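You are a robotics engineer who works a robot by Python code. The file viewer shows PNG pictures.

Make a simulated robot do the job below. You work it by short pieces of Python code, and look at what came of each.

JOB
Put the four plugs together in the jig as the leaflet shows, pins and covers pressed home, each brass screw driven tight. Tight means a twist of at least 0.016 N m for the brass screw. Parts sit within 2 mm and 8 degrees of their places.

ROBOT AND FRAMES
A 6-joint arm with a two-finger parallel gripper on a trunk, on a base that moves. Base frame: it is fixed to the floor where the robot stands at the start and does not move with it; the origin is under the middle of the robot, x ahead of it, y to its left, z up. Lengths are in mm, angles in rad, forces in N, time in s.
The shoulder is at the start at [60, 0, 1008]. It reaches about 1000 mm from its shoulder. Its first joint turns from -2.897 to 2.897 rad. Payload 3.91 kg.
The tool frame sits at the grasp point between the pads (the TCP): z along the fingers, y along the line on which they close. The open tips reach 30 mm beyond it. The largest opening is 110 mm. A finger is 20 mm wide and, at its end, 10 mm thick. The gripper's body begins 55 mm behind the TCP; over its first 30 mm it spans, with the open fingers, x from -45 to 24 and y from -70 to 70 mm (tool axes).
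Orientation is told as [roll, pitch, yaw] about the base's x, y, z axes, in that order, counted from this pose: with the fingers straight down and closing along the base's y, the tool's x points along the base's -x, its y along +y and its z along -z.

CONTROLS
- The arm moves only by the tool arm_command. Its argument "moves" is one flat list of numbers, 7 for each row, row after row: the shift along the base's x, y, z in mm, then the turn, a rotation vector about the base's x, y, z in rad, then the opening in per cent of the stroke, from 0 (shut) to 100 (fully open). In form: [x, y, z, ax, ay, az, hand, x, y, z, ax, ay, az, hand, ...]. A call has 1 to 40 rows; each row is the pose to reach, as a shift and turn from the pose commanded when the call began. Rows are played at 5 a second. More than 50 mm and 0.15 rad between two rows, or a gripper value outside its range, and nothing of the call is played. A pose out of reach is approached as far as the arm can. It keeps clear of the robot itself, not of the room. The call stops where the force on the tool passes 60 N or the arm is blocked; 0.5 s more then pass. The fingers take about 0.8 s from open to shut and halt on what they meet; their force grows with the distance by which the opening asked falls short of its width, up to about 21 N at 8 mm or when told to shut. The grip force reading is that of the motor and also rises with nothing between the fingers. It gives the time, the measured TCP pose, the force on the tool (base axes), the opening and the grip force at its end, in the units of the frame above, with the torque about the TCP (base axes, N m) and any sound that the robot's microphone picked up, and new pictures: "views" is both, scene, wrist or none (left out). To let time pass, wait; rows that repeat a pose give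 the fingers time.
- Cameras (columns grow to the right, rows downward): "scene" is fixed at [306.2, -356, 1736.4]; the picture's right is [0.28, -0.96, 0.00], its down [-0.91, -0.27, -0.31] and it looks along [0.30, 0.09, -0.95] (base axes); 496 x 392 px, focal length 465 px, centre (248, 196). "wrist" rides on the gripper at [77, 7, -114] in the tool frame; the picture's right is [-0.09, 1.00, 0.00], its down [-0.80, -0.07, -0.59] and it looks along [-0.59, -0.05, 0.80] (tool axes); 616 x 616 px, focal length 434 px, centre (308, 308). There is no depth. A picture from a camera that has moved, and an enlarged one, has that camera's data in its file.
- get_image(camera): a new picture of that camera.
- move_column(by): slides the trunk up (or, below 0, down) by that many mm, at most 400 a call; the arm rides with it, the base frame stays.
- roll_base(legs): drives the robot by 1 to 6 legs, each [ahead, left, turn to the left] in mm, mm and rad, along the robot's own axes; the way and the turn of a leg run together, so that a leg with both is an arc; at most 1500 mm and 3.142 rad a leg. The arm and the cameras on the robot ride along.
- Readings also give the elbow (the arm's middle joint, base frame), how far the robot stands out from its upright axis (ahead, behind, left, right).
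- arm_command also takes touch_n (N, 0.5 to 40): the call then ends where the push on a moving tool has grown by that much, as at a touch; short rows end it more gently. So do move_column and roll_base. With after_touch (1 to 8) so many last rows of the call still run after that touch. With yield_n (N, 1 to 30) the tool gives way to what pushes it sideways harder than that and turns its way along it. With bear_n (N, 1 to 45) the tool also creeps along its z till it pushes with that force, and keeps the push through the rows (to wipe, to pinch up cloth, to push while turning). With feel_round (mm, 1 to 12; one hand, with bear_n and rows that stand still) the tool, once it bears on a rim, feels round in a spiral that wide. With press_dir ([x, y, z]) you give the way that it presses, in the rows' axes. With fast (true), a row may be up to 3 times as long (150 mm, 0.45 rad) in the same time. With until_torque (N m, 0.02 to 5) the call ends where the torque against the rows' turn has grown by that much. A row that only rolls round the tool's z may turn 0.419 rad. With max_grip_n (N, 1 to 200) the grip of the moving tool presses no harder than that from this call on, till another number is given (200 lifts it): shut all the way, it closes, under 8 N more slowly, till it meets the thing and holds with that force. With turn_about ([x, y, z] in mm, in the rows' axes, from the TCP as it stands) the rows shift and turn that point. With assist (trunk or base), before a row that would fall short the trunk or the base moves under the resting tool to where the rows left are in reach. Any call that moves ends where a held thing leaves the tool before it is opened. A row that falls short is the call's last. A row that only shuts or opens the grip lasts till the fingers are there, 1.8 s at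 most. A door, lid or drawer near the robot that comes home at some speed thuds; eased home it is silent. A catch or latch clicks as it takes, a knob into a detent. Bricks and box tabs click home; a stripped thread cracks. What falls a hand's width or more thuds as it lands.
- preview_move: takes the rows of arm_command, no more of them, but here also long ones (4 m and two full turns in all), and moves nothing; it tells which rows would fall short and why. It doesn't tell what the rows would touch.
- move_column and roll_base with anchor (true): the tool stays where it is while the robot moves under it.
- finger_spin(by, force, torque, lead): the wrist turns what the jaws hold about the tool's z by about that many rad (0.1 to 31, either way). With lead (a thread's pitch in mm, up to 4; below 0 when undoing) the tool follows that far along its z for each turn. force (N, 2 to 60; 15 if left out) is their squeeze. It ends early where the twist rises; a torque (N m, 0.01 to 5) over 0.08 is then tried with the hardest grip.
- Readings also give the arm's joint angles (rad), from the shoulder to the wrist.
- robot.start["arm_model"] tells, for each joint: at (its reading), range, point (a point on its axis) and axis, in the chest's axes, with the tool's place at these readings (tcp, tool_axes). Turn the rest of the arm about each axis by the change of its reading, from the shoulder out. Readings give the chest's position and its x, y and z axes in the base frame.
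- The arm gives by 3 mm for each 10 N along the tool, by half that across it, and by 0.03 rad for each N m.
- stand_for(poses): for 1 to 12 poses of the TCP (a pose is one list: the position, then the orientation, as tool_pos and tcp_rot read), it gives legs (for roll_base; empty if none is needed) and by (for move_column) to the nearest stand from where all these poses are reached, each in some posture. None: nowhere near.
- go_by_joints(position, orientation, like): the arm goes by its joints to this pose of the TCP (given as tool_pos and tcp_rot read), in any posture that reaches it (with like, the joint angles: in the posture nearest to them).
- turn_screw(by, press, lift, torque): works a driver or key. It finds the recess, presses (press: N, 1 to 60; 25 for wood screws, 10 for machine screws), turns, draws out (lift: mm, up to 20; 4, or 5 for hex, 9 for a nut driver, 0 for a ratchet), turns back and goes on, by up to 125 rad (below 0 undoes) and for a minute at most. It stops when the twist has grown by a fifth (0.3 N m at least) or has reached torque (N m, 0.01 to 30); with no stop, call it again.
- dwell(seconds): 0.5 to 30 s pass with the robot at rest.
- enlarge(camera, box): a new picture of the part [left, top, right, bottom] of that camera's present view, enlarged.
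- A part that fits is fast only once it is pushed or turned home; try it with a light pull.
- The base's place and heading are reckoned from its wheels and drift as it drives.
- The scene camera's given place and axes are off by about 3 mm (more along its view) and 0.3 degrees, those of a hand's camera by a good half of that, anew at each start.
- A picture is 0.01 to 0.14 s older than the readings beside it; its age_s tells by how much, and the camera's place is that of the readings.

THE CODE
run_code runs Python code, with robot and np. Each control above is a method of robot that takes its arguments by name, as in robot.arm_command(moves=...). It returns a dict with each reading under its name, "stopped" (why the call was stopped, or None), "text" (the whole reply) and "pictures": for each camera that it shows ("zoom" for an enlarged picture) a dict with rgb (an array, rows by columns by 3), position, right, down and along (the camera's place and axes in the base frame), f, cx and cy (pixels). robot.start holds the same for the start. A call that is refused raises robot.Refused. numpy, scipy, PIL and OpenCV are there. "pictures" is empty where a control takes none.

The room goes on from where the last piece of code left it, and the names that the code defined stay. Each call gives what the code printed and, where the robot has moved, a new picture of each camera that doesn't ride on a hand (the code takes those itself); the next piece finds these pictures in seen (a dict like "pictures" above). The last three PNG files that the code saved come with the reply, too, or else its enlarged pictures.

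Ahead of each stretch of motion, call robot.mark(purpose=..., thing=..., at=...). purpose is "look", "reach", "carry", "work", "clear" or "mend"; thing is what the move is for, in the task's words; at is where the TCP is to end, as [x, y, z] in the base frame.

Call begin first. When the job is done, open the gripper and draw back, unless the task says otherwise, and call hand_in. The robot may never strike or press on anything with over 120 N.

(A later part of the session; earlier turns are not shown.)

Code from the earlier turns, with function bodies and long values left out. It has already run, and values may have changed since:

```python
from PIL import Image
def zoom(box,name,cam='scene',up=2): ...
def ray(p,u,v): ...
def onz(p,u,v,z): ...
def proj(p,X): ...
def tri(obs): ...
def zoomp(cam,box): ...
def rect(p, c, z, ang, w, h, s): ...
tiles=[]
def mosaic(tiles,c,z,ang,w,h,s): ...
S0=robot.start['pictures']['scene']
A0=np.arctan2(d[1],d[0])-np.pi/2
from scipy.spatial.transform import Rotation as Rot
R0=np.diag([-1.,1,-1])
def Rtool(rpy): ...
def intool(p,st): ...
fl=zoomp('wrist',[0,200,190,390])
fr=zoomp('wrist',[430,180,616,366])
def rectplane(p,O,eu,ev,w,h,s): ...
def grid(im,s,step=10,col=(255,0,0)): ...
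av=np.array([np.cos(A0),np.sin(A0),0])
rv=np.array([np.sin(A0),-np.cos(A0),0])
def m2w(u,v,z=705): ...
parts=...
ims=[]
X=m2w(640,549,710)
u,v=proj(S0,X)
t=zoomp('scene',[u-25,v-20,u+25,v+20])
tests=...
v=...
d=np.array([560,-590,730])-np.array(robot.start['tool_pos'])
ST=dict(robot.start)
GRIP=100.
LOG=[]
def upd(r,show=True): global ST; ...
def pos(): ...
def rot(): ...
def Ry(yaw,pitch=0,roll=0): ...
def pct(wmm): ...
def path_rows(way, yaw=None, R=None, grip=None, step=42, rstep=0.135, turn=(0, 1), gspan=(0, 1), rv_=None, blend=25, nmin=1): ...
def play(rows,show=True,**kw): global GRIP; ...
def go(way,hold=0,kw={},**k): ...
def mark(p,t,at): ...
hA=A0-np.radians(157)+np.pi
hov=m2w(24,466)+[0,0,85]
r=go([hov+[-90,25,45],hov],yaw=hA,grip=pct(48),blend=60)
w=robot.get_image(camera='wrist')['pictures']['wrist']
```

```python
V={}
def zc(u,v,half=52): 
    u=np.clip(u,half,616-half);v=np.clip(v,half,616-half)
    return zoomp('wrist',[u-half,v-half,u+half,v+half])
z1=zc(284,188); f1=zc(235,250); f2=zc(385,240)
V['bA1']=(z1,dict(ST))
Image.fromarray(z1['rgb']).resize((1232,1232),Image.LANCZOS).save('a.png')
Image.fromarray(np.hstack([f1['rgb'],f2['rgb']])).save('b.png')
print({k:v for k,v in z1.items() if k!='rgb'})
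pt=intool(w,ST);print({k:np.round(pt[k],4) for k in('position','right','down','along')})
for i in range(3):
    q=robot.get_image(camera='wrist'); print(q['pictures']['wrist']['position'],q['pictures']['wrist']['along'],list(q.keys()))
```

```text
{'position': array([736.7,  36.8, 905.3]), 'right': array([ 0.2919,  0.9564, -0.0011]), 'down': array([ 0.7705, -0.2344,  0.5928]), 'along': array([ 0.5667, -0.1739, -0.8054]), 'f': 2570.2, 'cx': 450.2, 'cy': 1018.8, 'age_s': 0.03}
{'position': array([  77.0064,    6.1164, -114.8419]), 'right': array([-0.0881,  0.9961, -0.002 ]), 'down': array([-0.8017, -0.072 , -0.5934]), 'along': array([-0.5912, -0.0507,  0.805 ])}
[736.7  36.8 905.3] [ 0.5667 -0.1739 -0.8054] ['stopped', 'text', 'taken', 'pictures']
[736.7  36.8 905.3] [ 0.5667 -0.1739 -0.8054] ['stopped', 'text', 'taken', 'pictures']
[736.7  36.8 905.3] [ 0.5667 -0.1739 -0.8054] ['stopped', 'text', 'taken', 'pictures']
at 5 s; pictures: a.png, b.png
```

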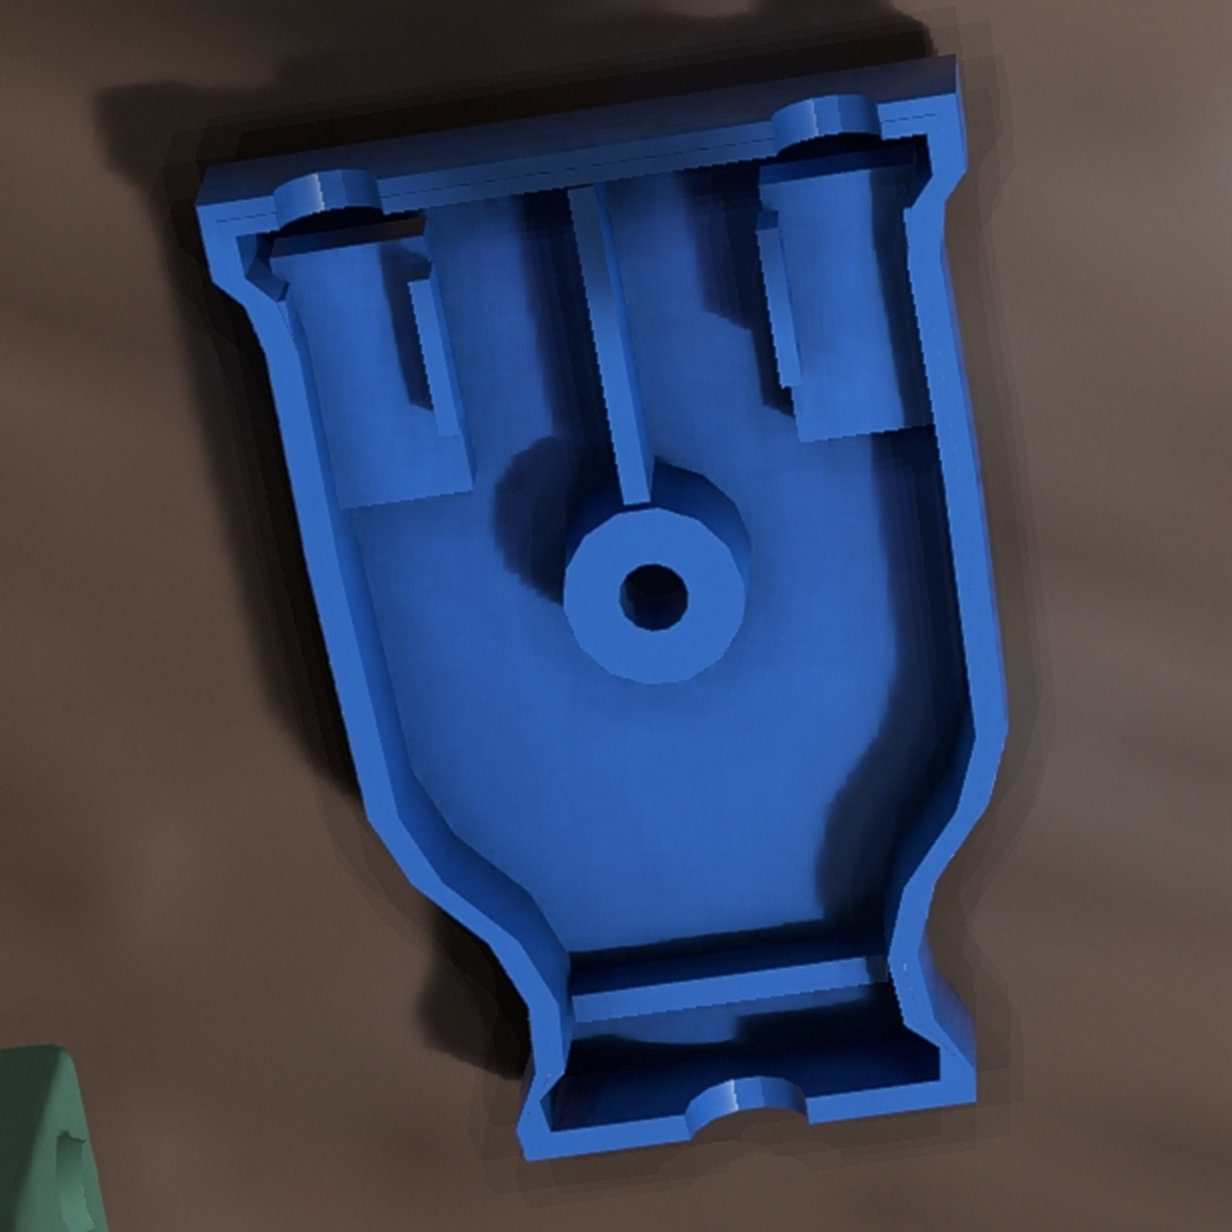

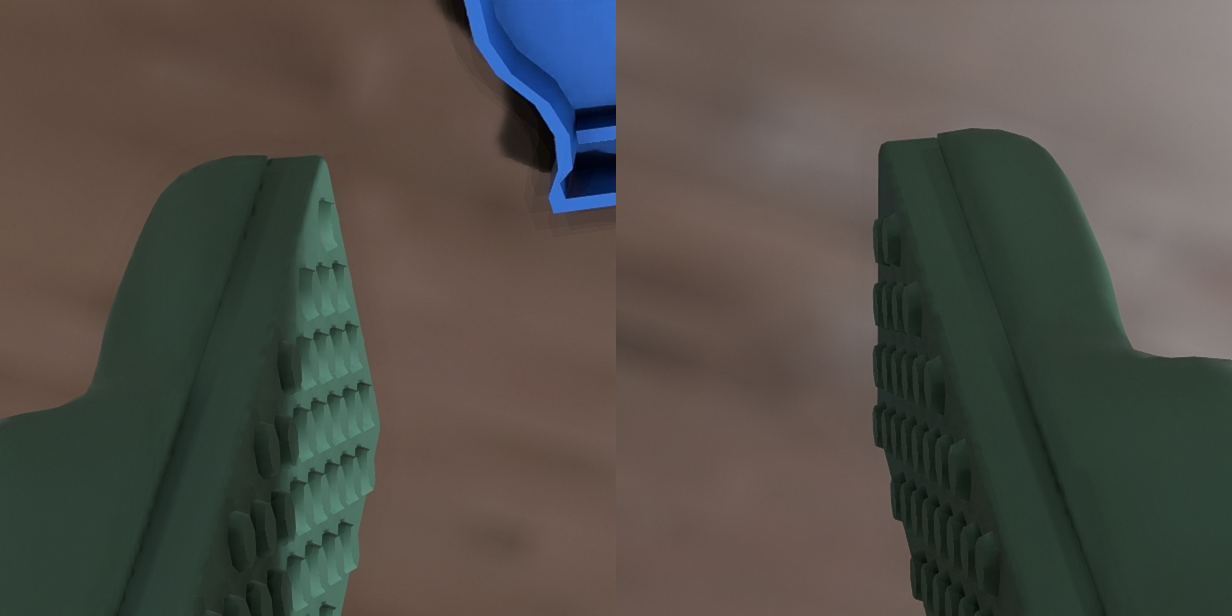

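```python
def axes(p): return np.stack([p['right'],p['down'],p['along']],1)
Rct=(axes(intool(fl,robot.start))+axes(intool(w,ST)))/2
U_,_,Vt=np.linalg.svd(Rct);Rct=U_@Vt
print(Rct.T)
CT=np.array([77,7,-114.])
def tcam(p,C=None):
    q=dict(p);q['position']=CT if C is None else C;q['right'],q['down'],q['along']=Rct.T;return q
for z in (28,30,32):
    a=onz(tcam(fl),497,103,z);b=onz(tcam(fr),122,82,z);c=onz(tcam(f1),325,156,z);d=onz(tcam(f2),266,142,z)
    e=onz(tcam(fl),546,247,z);f=onz(tcam(fr),101,241,z);g=onz(tcam(f1),379,425,z)
    print(z,np.round([a,b,c,d,e,f,g],1)[:,:2].tolist(),round(b[1]-a[1]-109.8,2),round(d[1]-c[1]-48.6,2))
for z in (700,705,710): print(onz(z1,327,298.5,z))
t=zoomp('scene',[120,60,203,125]);Image.fromarray(t['rgb']).resize((992,784),Image.LANCZOS).save('b.png')
X=onz(z1,327,298.5,705)
Image.fromarray(grid(rect(z1,X,705,hA+np.pi,50,56,16)[0],16,5)).save('a.png')
```

```text
[[-0.08863307  0.99606369 -0.00114207]
 [-0.80181184 -0.07202807 -0.59321979]
 [-0.59096696 -0.05166317  0.80503973]]
28 [[11.7, -54.5], [12.0, 56.6], [11.8, -23.7], [12.1, 25.9], [-7.3, -54.4], [-6.9, 56.6], [-7.1, -23.7]] 1.28 1.02
30 [[10.7, -55.4], [11.1, 57.3], [10.9, -24.1], [11.2, 26.2], [-8.4, -55.2], [-8.1, 57.3], [-8.3, -24.1]] 2.85 1.72
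32 [[9.8, -56.3], [10.2, 58.0], [10.0, -24.6], [10.3, 26.5], [-9.6, -56.1], [-9.3, 58.0], [-9.5, -24.6]] 4.41 2.41
[807.86968093   4.24435231 700.        ]
[806.13637161   5.03723218 705.        ]
[804.40306228   5.83011206 710.        ]
at 5 s; pictures: b.png, a.png
```

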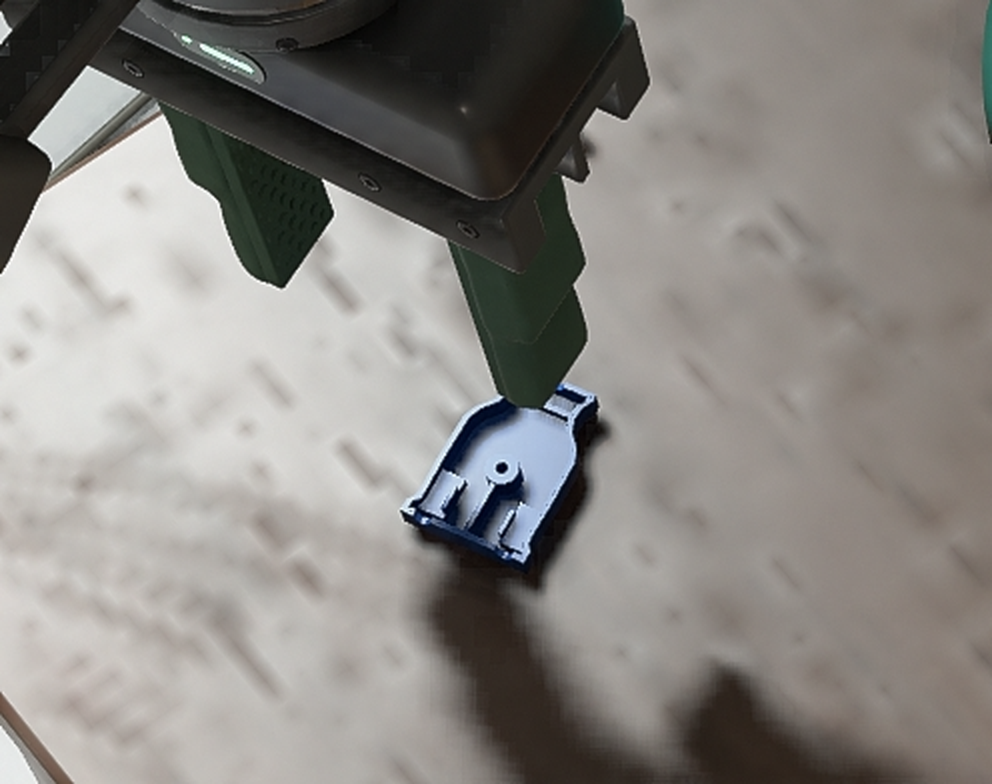

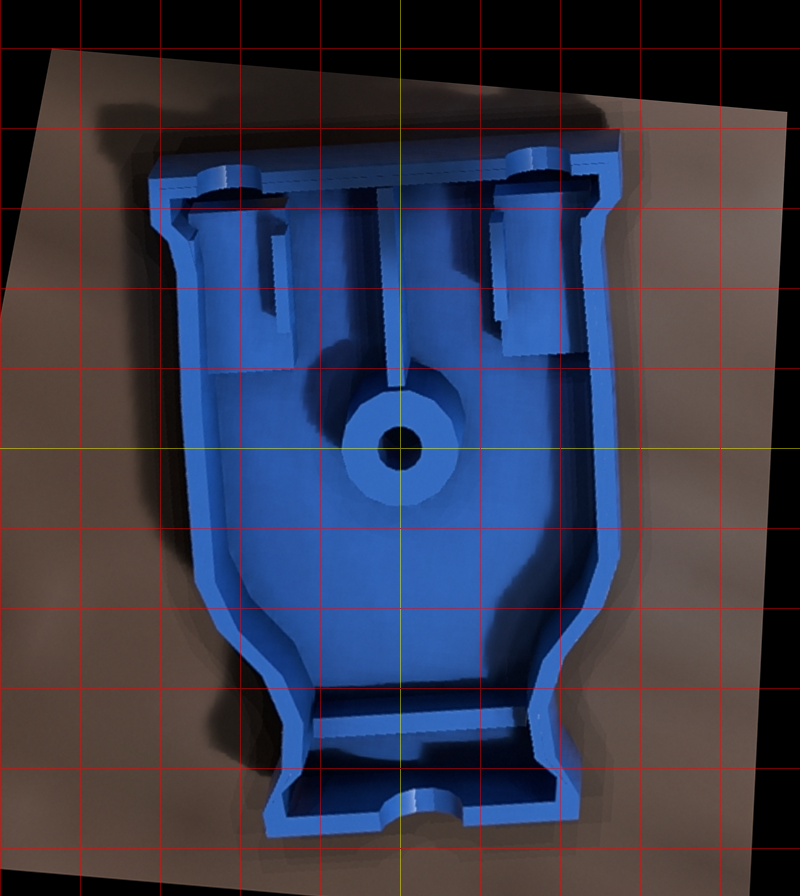

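```python
CT=np.array([74.6,5.9,-112.])
CMD=[hov.copy(),Ry(hA)]
def pos(): return CMD[0].copy()
def rot(): return CMD[1]
def camtcp(p):
    R=axes(p)@Rct.T; U_,_,Vt=np.linalg.svd(R);R=U_@Vt
    return np.array(p['position'])-R@np.array([77,7,-114.]),Rot.from_matrix(R@R0)
def play(rows,show=True,**kw):
    global GRIP
    r=robot.arm_command(moves=[float(x) for row in rows for x in row],views='wrist',**kw)
    GRIP=rows[-1][6]
    CMD[0]=CMD[0]+np.array(rows[-1][:3]);CMD[1]=Rot.from_rotvec(rows[-1][3:6])*CMD[1]
    upd(r,show); cp,cr=camtcp(r['pictures']['wrist'])
    mr=Rot.from_euler('xyz',r['tcp_rot'])
    e=(np.array(r['tool_pos'])-CMD[0],cp-CMD[0],(mr*CMD[1].inv()).as_rotvec()*1000,(cr*CMD[1].inv()).as_rotvec()*1000)
    LOG.append((CMD[0].copy(),e,r['stopped']))
    if show: print('  cmd',np.round(CMD[0],1),'read-cmd',np.round(e[0],1),'cam-cmd',np.round(e[1],1),'mrad',np.round(e[2],1),np.round(e[3],1))
    return r
def cam(p,P=None,R=None):
    # the picture with the camera's place from the commanded pose
    P=CMD[0] if P is None else P;R=(CMD[1] if R is None else R).as_matrix()@R0
    q=dict(p);q['position']=P+R@CT;q['right'],q['down'],q['along']=(R@Rct).T;return q
def hv(h): return np.array([np.cos(h),np.sin(h),0])
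def lv(h): return np.array([-np.sin(h),np.cos(h),0])
cp,cr=camtcp(z1);print(cp-CMD[0],(cr*CMD[1].inv()).as_rotvec()*1000)
c1=cam(z1)
B=onz(c1,327,298.5,703);print(B)
a=onz(c1,196/2,206/2,703);b=onz(c1,961/2,92/2,703);c=onz(c1,528/2,1161/2,703);d=onz(c1,976/2,1101/2,703)
print(np.linalg.norm(a-b),np.linalg.norm(c-d))
f=(a+b-c-d)/2;hb=np.arctan2(f[1],f[0]);print(hb,np.linalg.norm(f),np.arctan2(*(a-b)[[1,0]])-np.pi/2)
yawg=hb-np.pi
G=B+hv(hb)*1.5
mark('reach','blue base',[G[0],G[1],729])
r=go([[G[0],G[1],765],[G[0],G[1],742]],yaw=yawg,grip=pct(40),nmin=3)
w=r['pictures']['wrist'];Image.fromarray(w['rgb']).save('w.png')
u,v=proj(cam(w),B);z2=zc(u,v,75);c2=cam(z2)
Image.fromarray(grid(rect(c2,B,703,hb,50,56,16)[0],16,5)).save('a.png')
```

```text
[-1.85966746 -0.7200959   1.25819991] [-2.00935608  1.18991402  2.29425417]
[809.7554611    4.56811352 703.        ]
29.406149519221824 19.316125782488697
2.987084469907812 41.271547851939665 -3.296516923880804
t 5.7 pos [807.3, 2.4, 744.2] rot [0.0, 0.003, -0.158] F [0.0, 0.0, 0.2] w 40.3 g 0.1 stop None {}
  cmd [808.3   4.8 742. ] read-cmd [-1.  -2.4  2.2] cam-cmd [-2.3 -3.8  3.4] mrad [ 0.5  3.  -3.5] [-1.9  2.1 -1.1]
at 6 s; pictures: scene, w.png, a.png
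```

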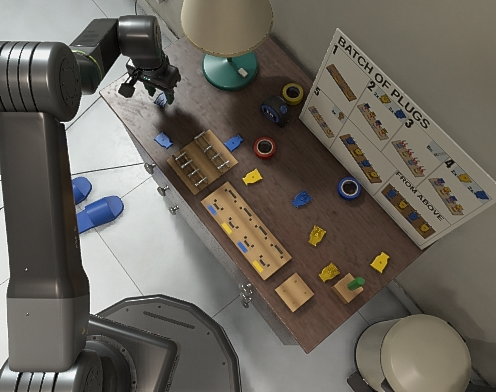

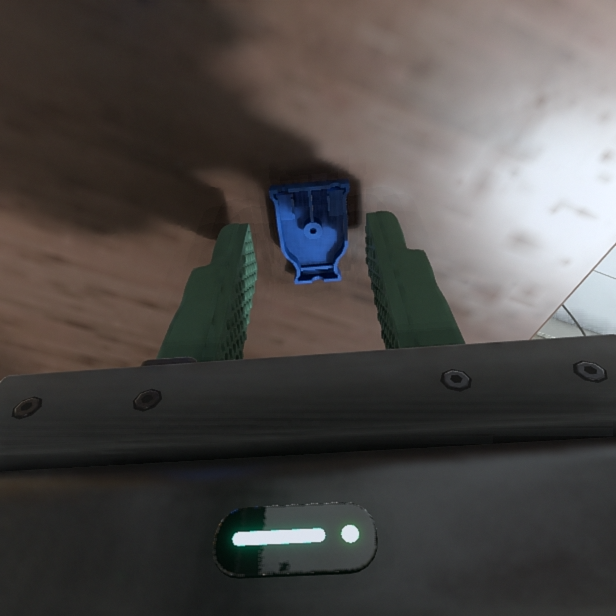

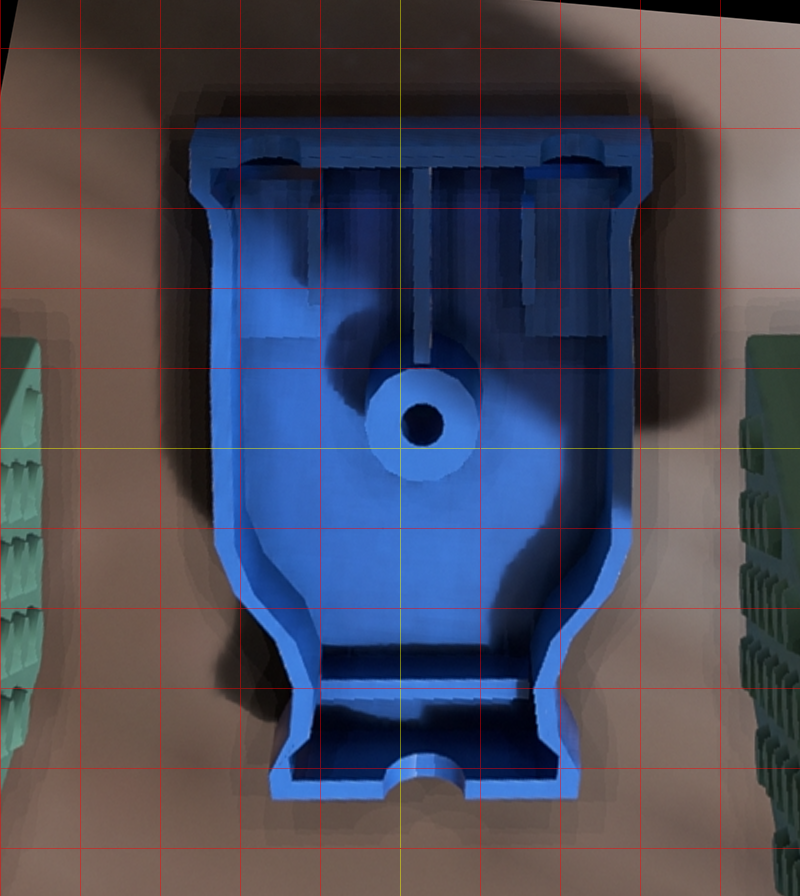

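```python
cp,cr=camtcp(z2);print(cp-CMD[0],(cr*CMD[1].inv()).as_rotvec()*1000, z2['position'],w['position'],w['age_s'])
uv2=proj(c2,B+hv(hb)*(448-424.5)/16-lv(hb)*(422.5-400)/16)
print('cmd poses',tri([(c1,327,298.5),(c2,*uv2)]))
print('given poses',tri([(z1,327,298.5),(z2,*uv2)]))
print(ST['text'])
Image.fromarray(z2['rgb']).resize((1232,1232),Image.LANCZOS).save('a.png')
```

```text
[-2.33241304 -3.76197337  3.37552129] [-1.8658192   2.13387585 -1.1183862 ] [731.2  20.1 859.5] [731.2  20.1 859.5] 0.043
cmd poses (array([810.32594816,   5.01197675, 700.1824143 ]), [array([ 8.8, -7.8]), array([-7.9,  6.1])])
given poses (array([809.37015833,   3.10058813, 696.43478963]), [array([-5.6,  4.8]), array([ 5. , -3.8])])
time: 5.7
tool_pos: [807.3, 2.4, 744.2]
tcp_rot: [0.0, 0.003, -0.158]
ft_force: [0.0, 0.0, 0.2]
torque: [0.02, 0.02, -0.01]
width: 40.3
grip_force: 0.1
joint angles: [-0.272, 1.216, 0.0, 0.986, 0.0, 0.941, 0.429]
elbow: [539.1, -4.9, 1205.5]
joints allow a turn about the tool's z of: [2.443, -3.316]
trunk travel left (down, up): [-423.0, 117.0]
robot x, y, heading: [101.7, -108.7, -0.001]
stands out: [749.0, 280.0, 280.0, 280.0]
chest position: [107.2, -106.9, 1007.4]
chest axes: [[1.0, -0.0003, -0.0021], [0.0003, 1.0, -0.0006], [0.0021, 0.0006, 1.0]]
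at 6 s; pictures: a.png
```

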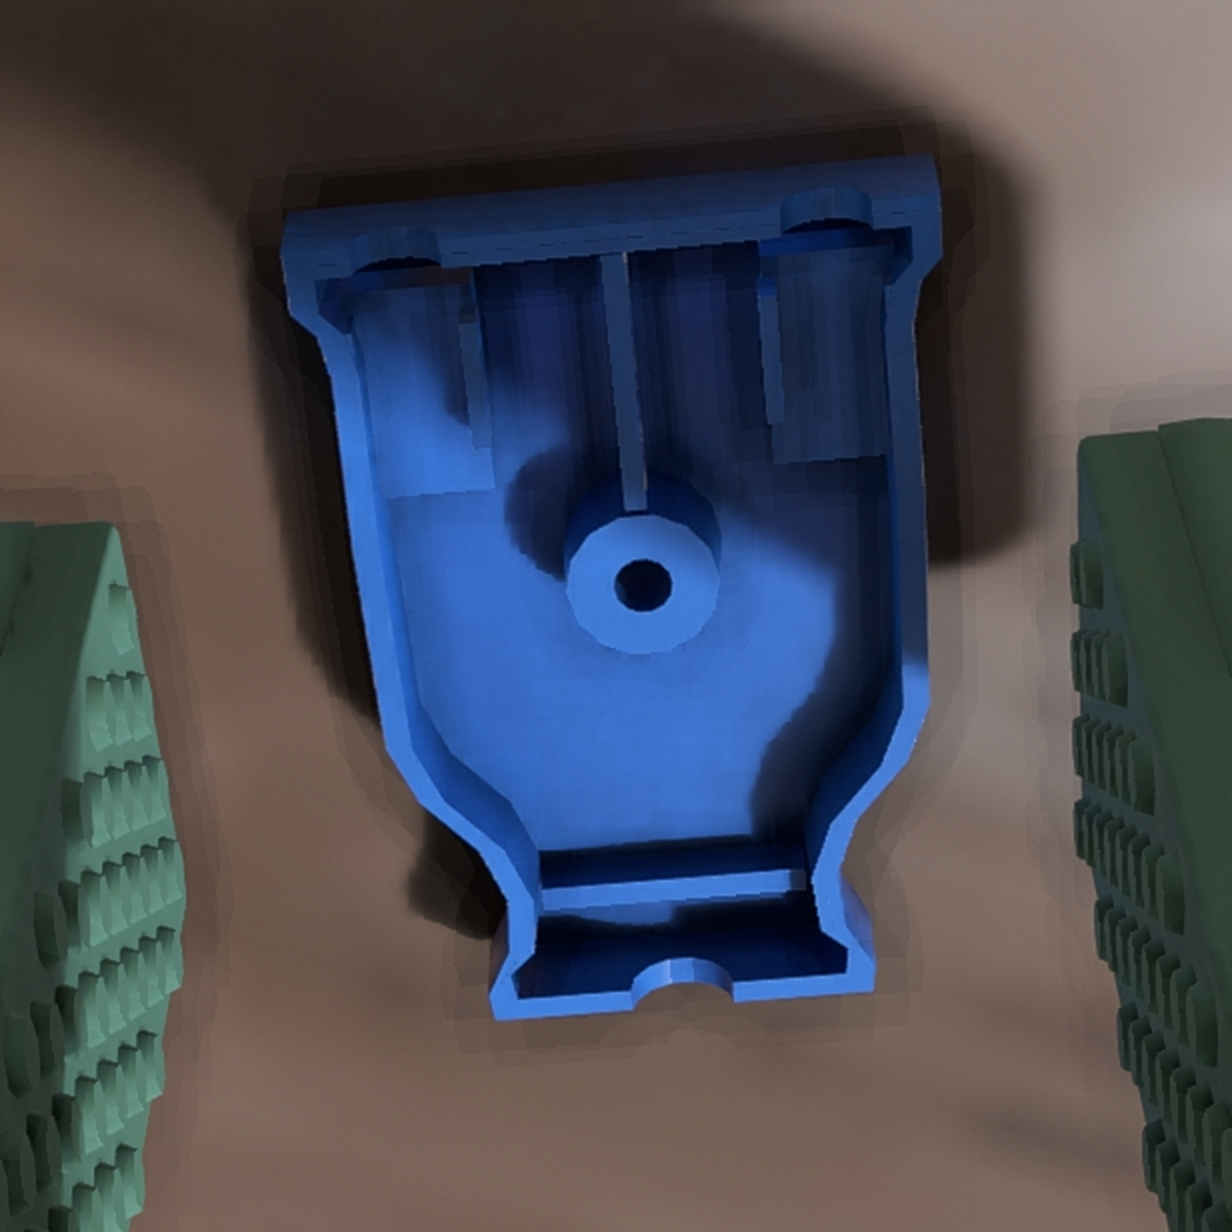

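```python
def resync():
    cp,cr=camtcp(ST['pictures']['wrist'])
    CMD[0]=(np.array(ST['tool_pos'])+cp)/2
d=-lv(hb)*1.4
rows=[[*(d*.6),0,0,0,GRIP],[*d,0,0,0,GRIP]]
rows[0][2]=-4;rows[1][2]=-8
rows+=[[d[0],d[1],z,0,0,0,GRIP] for z in (-10.5,-12,-13,-14,-15,-16,-17,-18,-19,-20,-21,-22)]
r=play(rows,touch_n=2.5)
print(r['text'])
z3=zc(312,240,75);Image.fromarray(z3['rgb']).resize((1232,1232),Image.LANCZOS).save('a.png')
```

```text
t 7.7 pos [806.4, 4.6, 730.0] rot [0.0, 0.003, -0.16] F [-0.3, -0.2, 0.9] w 40.3 g 0.0 stop stopped in row 8: the force on the tool changed by as much as was asked; the commanded pose now lies on the row's line, as far along as the tool got {}
  cmd [808.5   6.2 720. ] read-cmd [-2.1 -1.6 10. ] cam-cmd [-2.3 -0.6 10.5] mrad [ 0.5  3.  -5.5] [-2.3  1.9 -5.2]
time: 7.7
tool_pos: [806.4, 4.6, 730.0]
tcp_rot: [0.0, 0.003, -0.16]
ft_force: [-0.3, -0.2, 0.9]
torque: [-0.04, 0.02, 0.02]
width: 40.3
grip_force: 0.0
joint angles: [-0.276, 1.243, 0.0, 0.977, 0.0, 0.923, 0.433]
elbow: [540.9, 0.0, 1191.9]
joints allow a turn about the tool's z of: [2.443, -3.316]
trunk travel left (down, up): [-423.0, 117.0]
robot x, y, heading: [101.7, -108.7, -0.001]
stands out: [749.0, 280.0, 280.0, 280.0]
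chest position: [107.1, -106.9, 1007.4]
chest axes: [[1.0, -0.0003, -0.002], [0.0003, 1.0, -0.0006], [0.002, 0.0006, 1.0]]
stopped in row 8: the force on the tool changed by as much as was asked; the commanded pose now lies on the row's line, as far along as the tool got
at 8 s; pictures: scene, a.png
```

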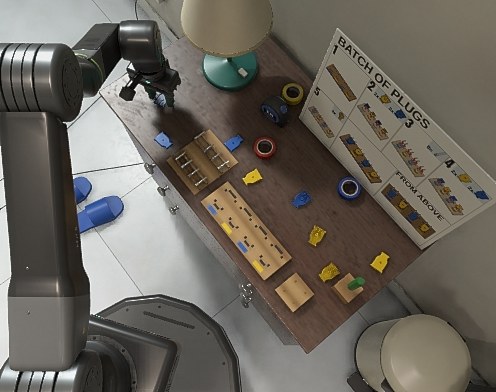

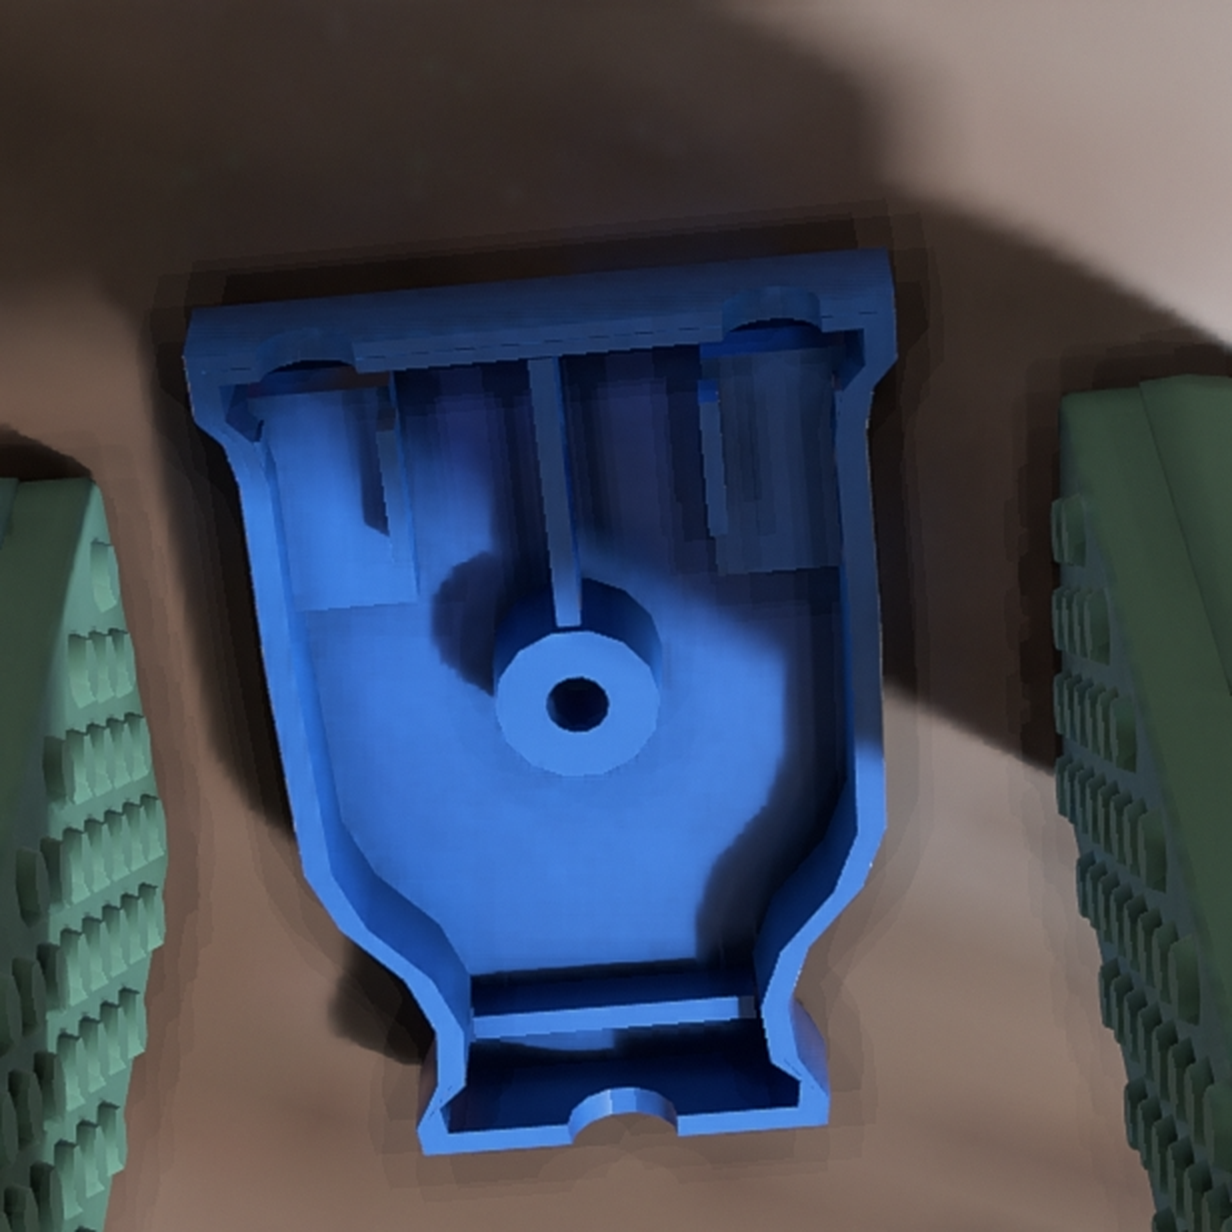

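```python
resync()
t3=tcam(z3)
for z in (30,29): print(z,'bottom',onz(t3,192/2,311/2,z),onz(t3,888/2,249/2,z))
for z in (26,25,24):
    print(z,'top',*[np.round(onz(t3,u/2,v/2,z)[:2],2) for u,v in [(185,358),(895,297),(424,1155),(828,1124),(578,704)]])
print([np.round(onz(t3,u/2,v/2,30)[:2],2) for u,v in [(95,479),(1063,396),(166,850)]])
im=rectplane(t3,[0,0,25],[0,1,0],[-1,0,0],50,56,18)
Image.fromarray(grid(im,18,5)).save('a.png')
```

```text
30 bottom [ 16.69474479 -15.58043344  30.        ] [16.80682363 13.63345098 30.        ]
29 bottom [ 17.10252828 -15.42916278  29.        ] [17.21381783 13.57899006 29.        ]
26 top [ 16.33 -15.57] [16.37 13.62] [-24.86 -10.45] [-24.77   8.92] [-1.16 -0.91]
25 top [ 16.76 -15.42] [16.79 13.57] [-24.14 -10.33] [-24.05   8.89] [-0.61 -0.86]
24 top [ 17.18 -15.26] [17.21 13.51] [-23.42 -10.21] [-23.33   8.87] [-0.06 -0.81]
[array([  9.48, -20.94]), array([ 9.6 , 20.82]), array([ -9.28, -20.82])]
at 8 s; pictures: a.png
```

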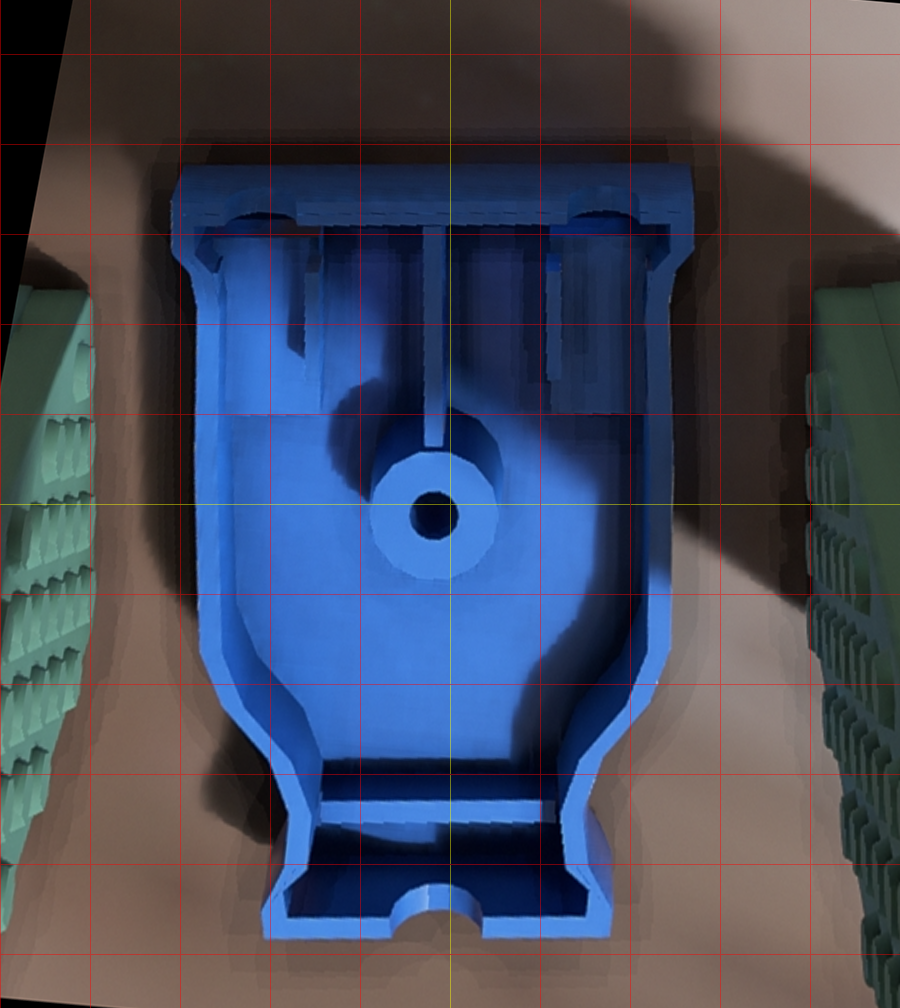

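```python
def tl(v): return (CMD[1].as_matrix()@R0)@np.array(v,float)
d=tl([0,-0.85,-0.7])
r=play([[*d,0,0,0,pct(30)],[*d,0,0,0,0]],max_grip_n=14)
OFF=np.array([-5.4,-10.5,0])
N1=m2w(640,549,710)+OFF+av*3.05
T=N1+av*0.6
mark('carry','blue base',[T[0],T[1],741])
p=pos()
r=go([p+[0,0,55],[T[0],T[1],785],[T[0],T[1],765]],rv_=np.array([0,0,A0+np.pi-yawg]),turn=(0.08,0.97),blend=40)
print(r['text'])
w=r['pictures']['wrist'];Image.fromarray(w['rgb']).save('w.png')
z4=zc(308,225,85);Image.fromarray(z4['rgb']).resize((1232,1232),Image.LANCZOS).save('a.png')
```

```text
t 8.9 pos [806.8, 4.3, 730.5] rot [-0.001, 0.001, -0.158] F [-0.6, -1.1, -0.6] w 27.2 g 12.6 stop None {}
  cmd [806.2   4.3 731. ] read-cmd [ 0.6  0.  -0.5] cam-cmd [ 1.5  0.9 -0. ] mrad [-0.8  1.1 -3.5] [-2.8 -2.1 -1.4]
t 14.6 pos [598.4, -226.1, 765.6] rot [0.002, 0.005, 2.526] F [0.7, -0.3, 0.5] w 27.2 g 12.5 stop None {}
  cmd [ 597.8 -227.1  765. ] read-cmd [0.6 1.  0.6] cam-cmd [0.1 1.6 1.4] mrad [-4.5 -2.9 -4.4] [-1.9 -2.2 -5.1]
time: 14.6
tool_pos: [598.4, -226.1, 765.6]
tcp_rot: [0.002, 0.005, 2.526]
ft_force: [0.7, -0.3, 0.5]
torque: [-0.02, -0.03, 0.0]
width: 27.2
grip_force: 12.5
joint angles: [0.119, 0.915, 0.0, 1.719, -0.009, 0.506, -2.637]
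elbow: [474.0, -145.0, 1308.7]
joints allow a turn about the tool's z of: [5.585, -0.349]
trunk travel left (down, up): [-423.0, 117.0]
robot x, y, heading: [101.7, -108.7, -0.001]
stands out: [578.0, 280.0, 280.0, 280.0]
chest position: [107.6, -106.2, 1007.6]
chest axes: [[1.0, -0.0003, -0.0013], [0.0003, 1.0, 0.0003], [0.0013, -0.0003, 1.0]]
at 15 s; pictures: scene, w.png, a.png
```

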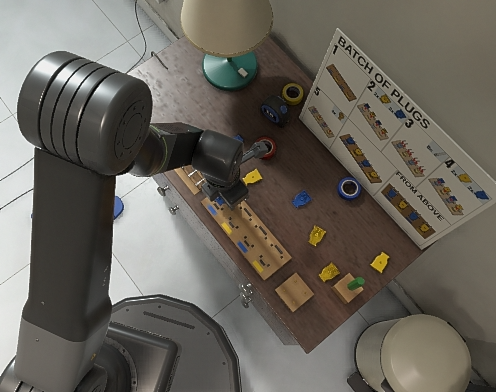

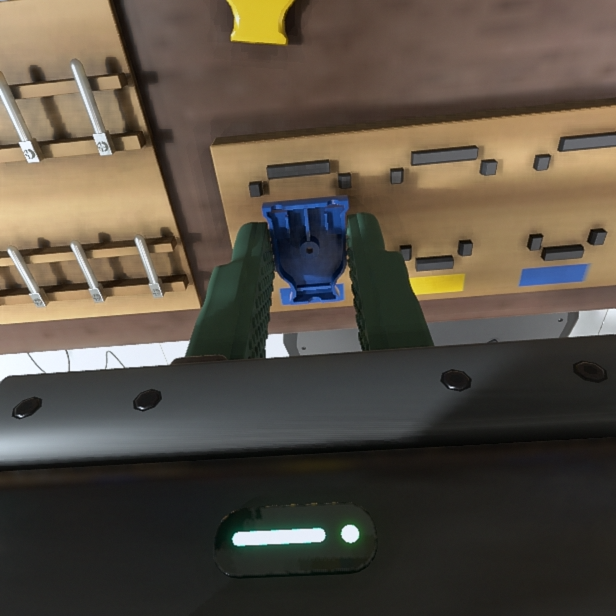

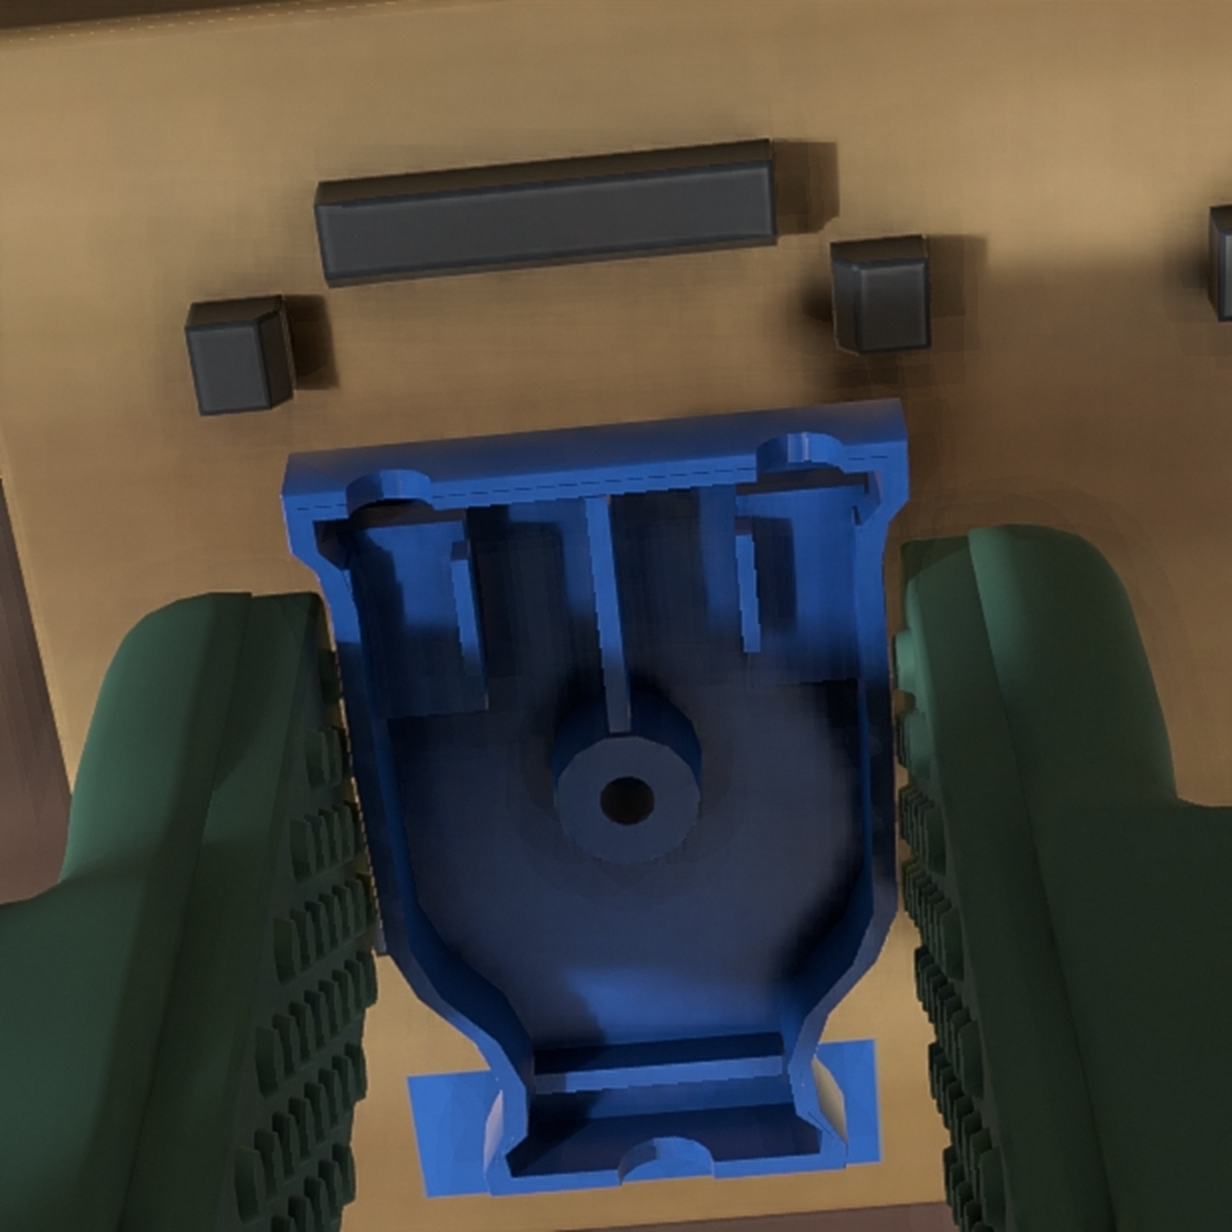

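```python
def wtiles(x0,y0,x1,y1,size=110):
    out=[]
    nx=int(np.ceil((x1-x0-size)/(size-8)))+1;ny=int(np.ceil((y1-y0-size)/(size-8)))+1
    for x in np.linspace(x0,max(x0,x1-size),max(nx,1)):
        for y in np.linspace(y0,max(y0,y1-size),max(ny,1)):
            out.append(zoomp('wrist',[x,y,x+size,y+size]))
    return out
TJ=[cam(t) for t in wtiles(200,95,616,320)]
TP=[cam(t) for t in wtiles(0,50,200,320)]
im=mosaic(TJ,N1+rv*45,710,A0,170,90,9)
Image.fromarray(grid(im,9,5)).save('a.png')
p1=zc(95,110,60)
Image.fromarray(p1['rgb']).resize((1232,1232),Image.LANCZOS).save('b.png')
u,v=proj(S0,m2w(700,549,710));
im=mosaic(tiles,m2w(640,549,710)+av*3.05+rv*45,710,A0,170,90,9)
Image.fromarray(grid(im,9,5)).save('c.png')
```

```text
at 15 s; pictures: a.png, b.png, c.png
```

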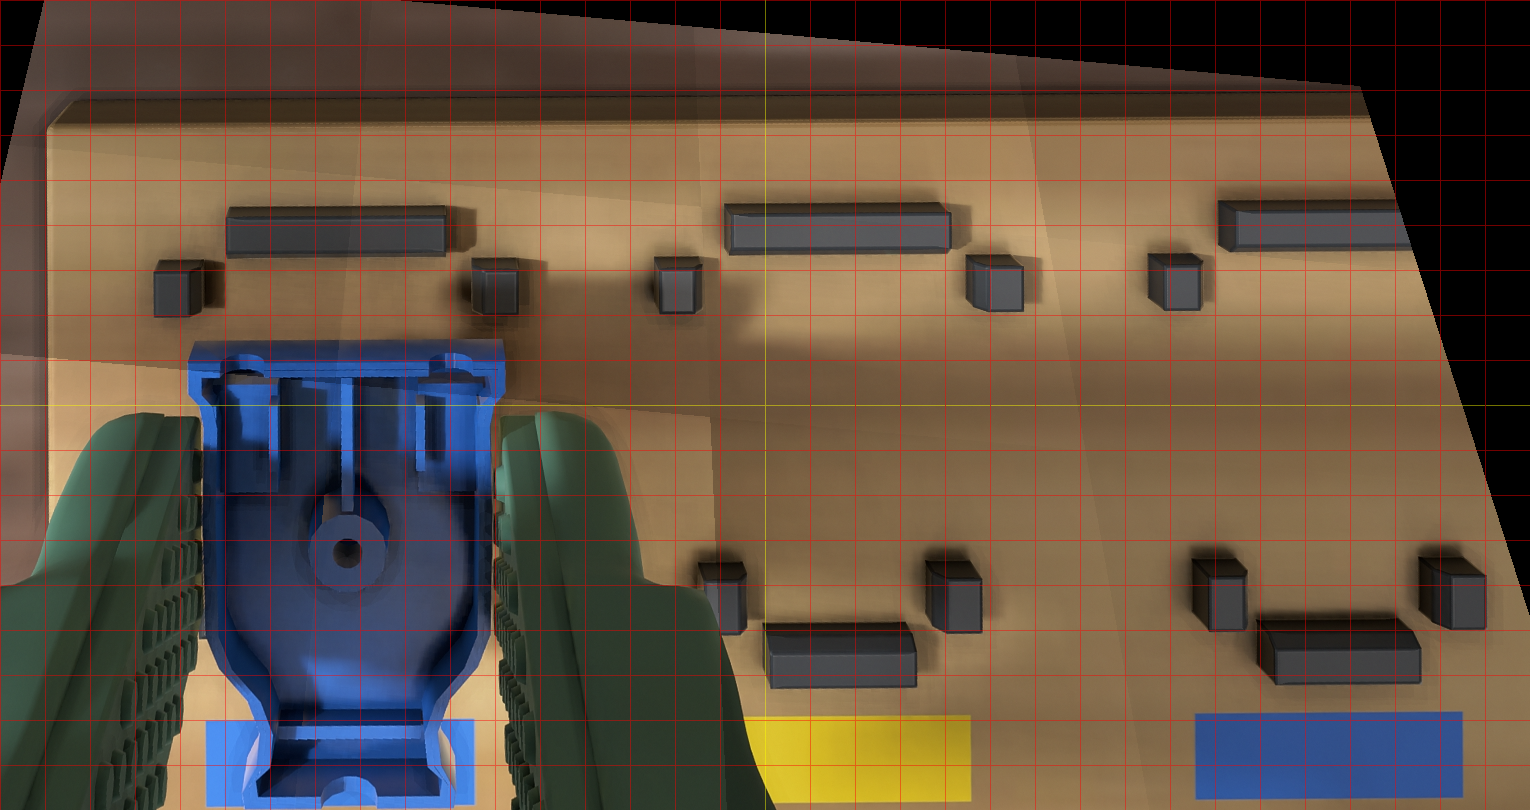

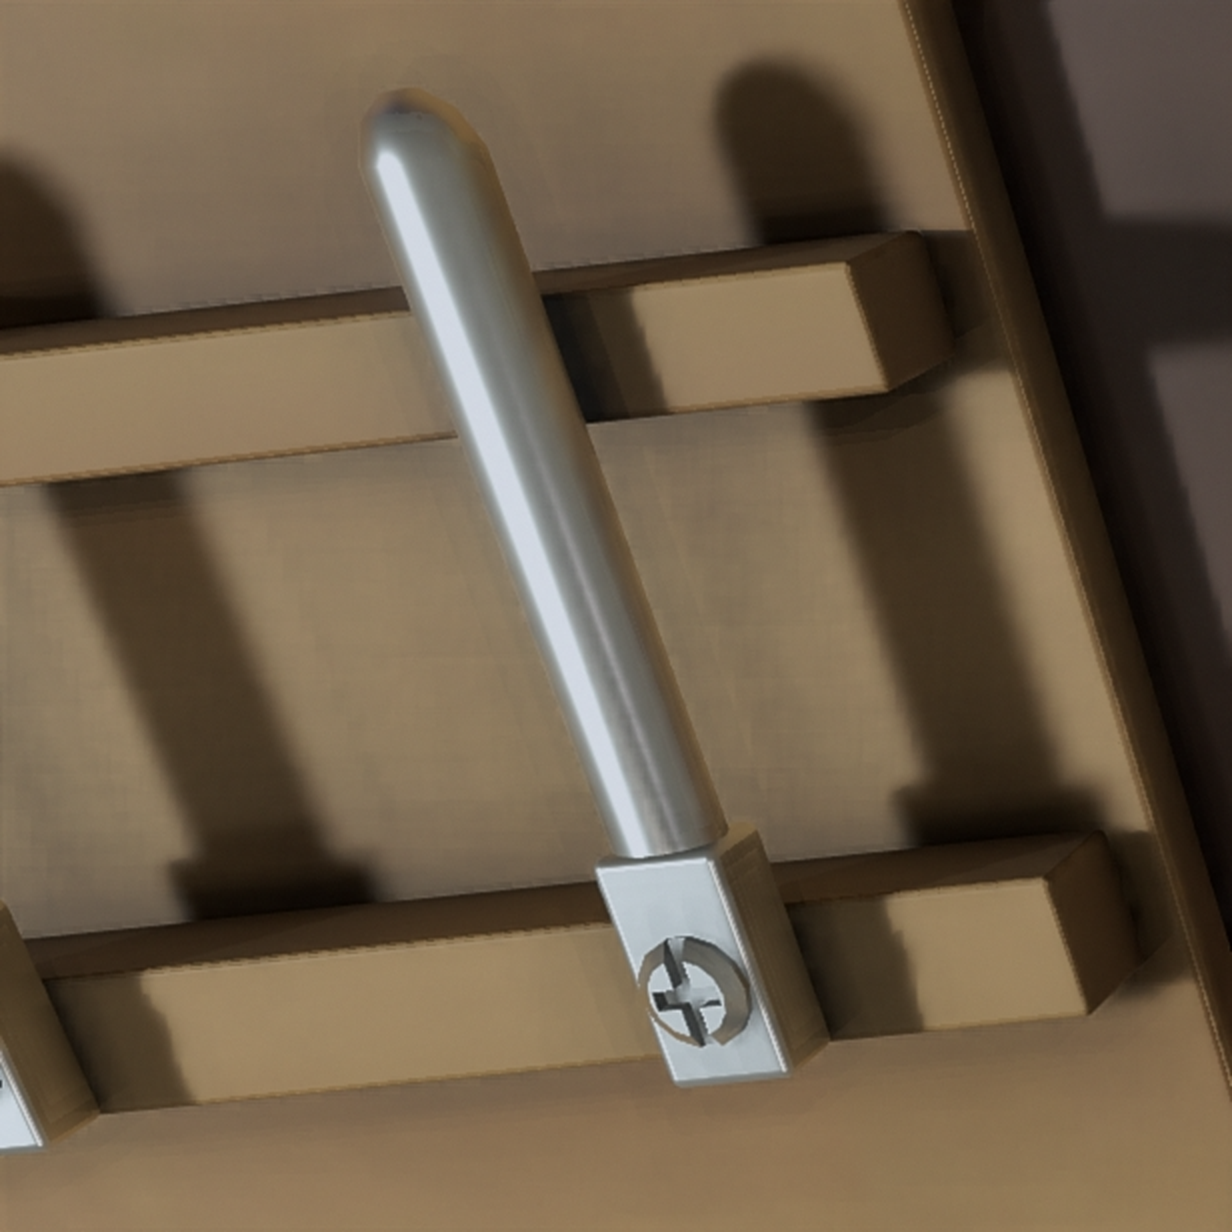

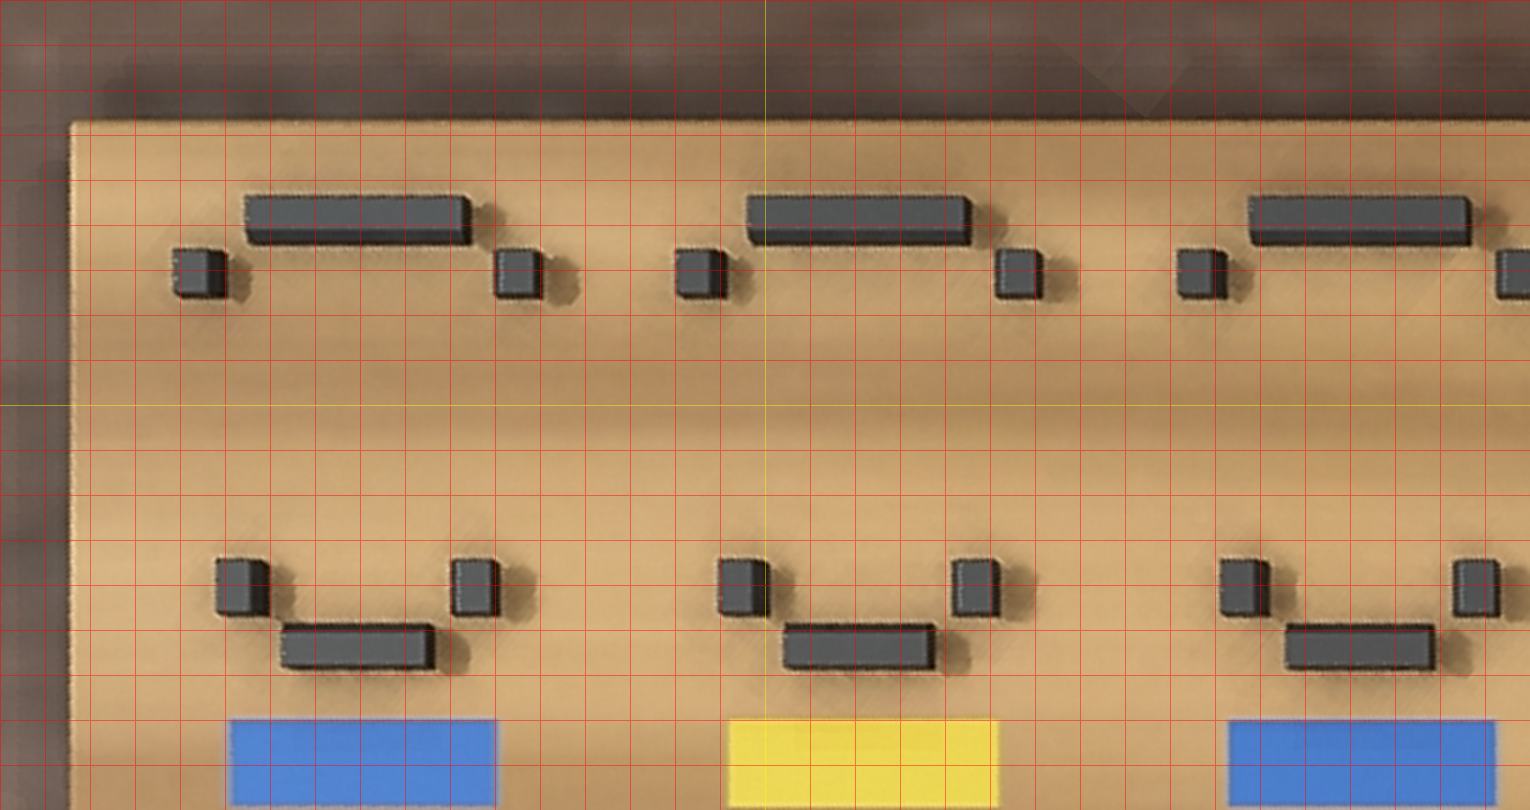

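```python
t4=tcam(z4)
for z in (25.7,):
    P4=[onz(t4,u/2,v/2,z) for u,v in [(281,497),(907,437),(491,1195),(845,1167),(627,800)]]
    print(np.round(P4,2), np.linalg.norm(P4[0]-P4[1]))
bc=np.mean(P4[:4],0);print(bc)
NC1=N1+rv*-2.63+av*-4.54
T=NC1-tl([bc[0],bc[1],0]);T[2]=748
r=go([T+[0,0,8],T],yaw=A0+np.pi+0.005,nmin=3)
z5=zc(308,240,85);Image.fromarray(z5['rgb']).resize((1232,1232),Image.LANCZOS).save('a.png')
TJ=[cam(t) for t in wtiles(200,130,616,340)]
Image.fromarray(grid(mosaic(TJ,NC1+rv*45,708.3,A0,170,90,9),9,5)).save('b.png')
```

```text
[[ 16.39 -14.77  25.7 ]
 [ 16.73  14.34  25.7 ]
 [-24.37  -9.54  25.7 ]
 [-24.22   9.62  25.7 ]
 [ -0.93  -0.12  25.7 ]] 29.115052567846334
[-3.86426817 -0.08502205 25.7       ]
t 15.5 pos [600.1, -224.3, 748.1] rot [0.004, 0.004, 2.535] F [0.0, 0.6, -0.9] w 27.2 g 12.5 stop None {}
  cmd [ 598.2 -224.3  748. ] read-cmd [1.9 0.  0.1] cam-cmd [0.9 1.9 1.8] mrad [-5.6 -1.  -0.4] [-0.6 -0.7  0.2]
at 15 s; pictures: scene, a.png, b.png
```

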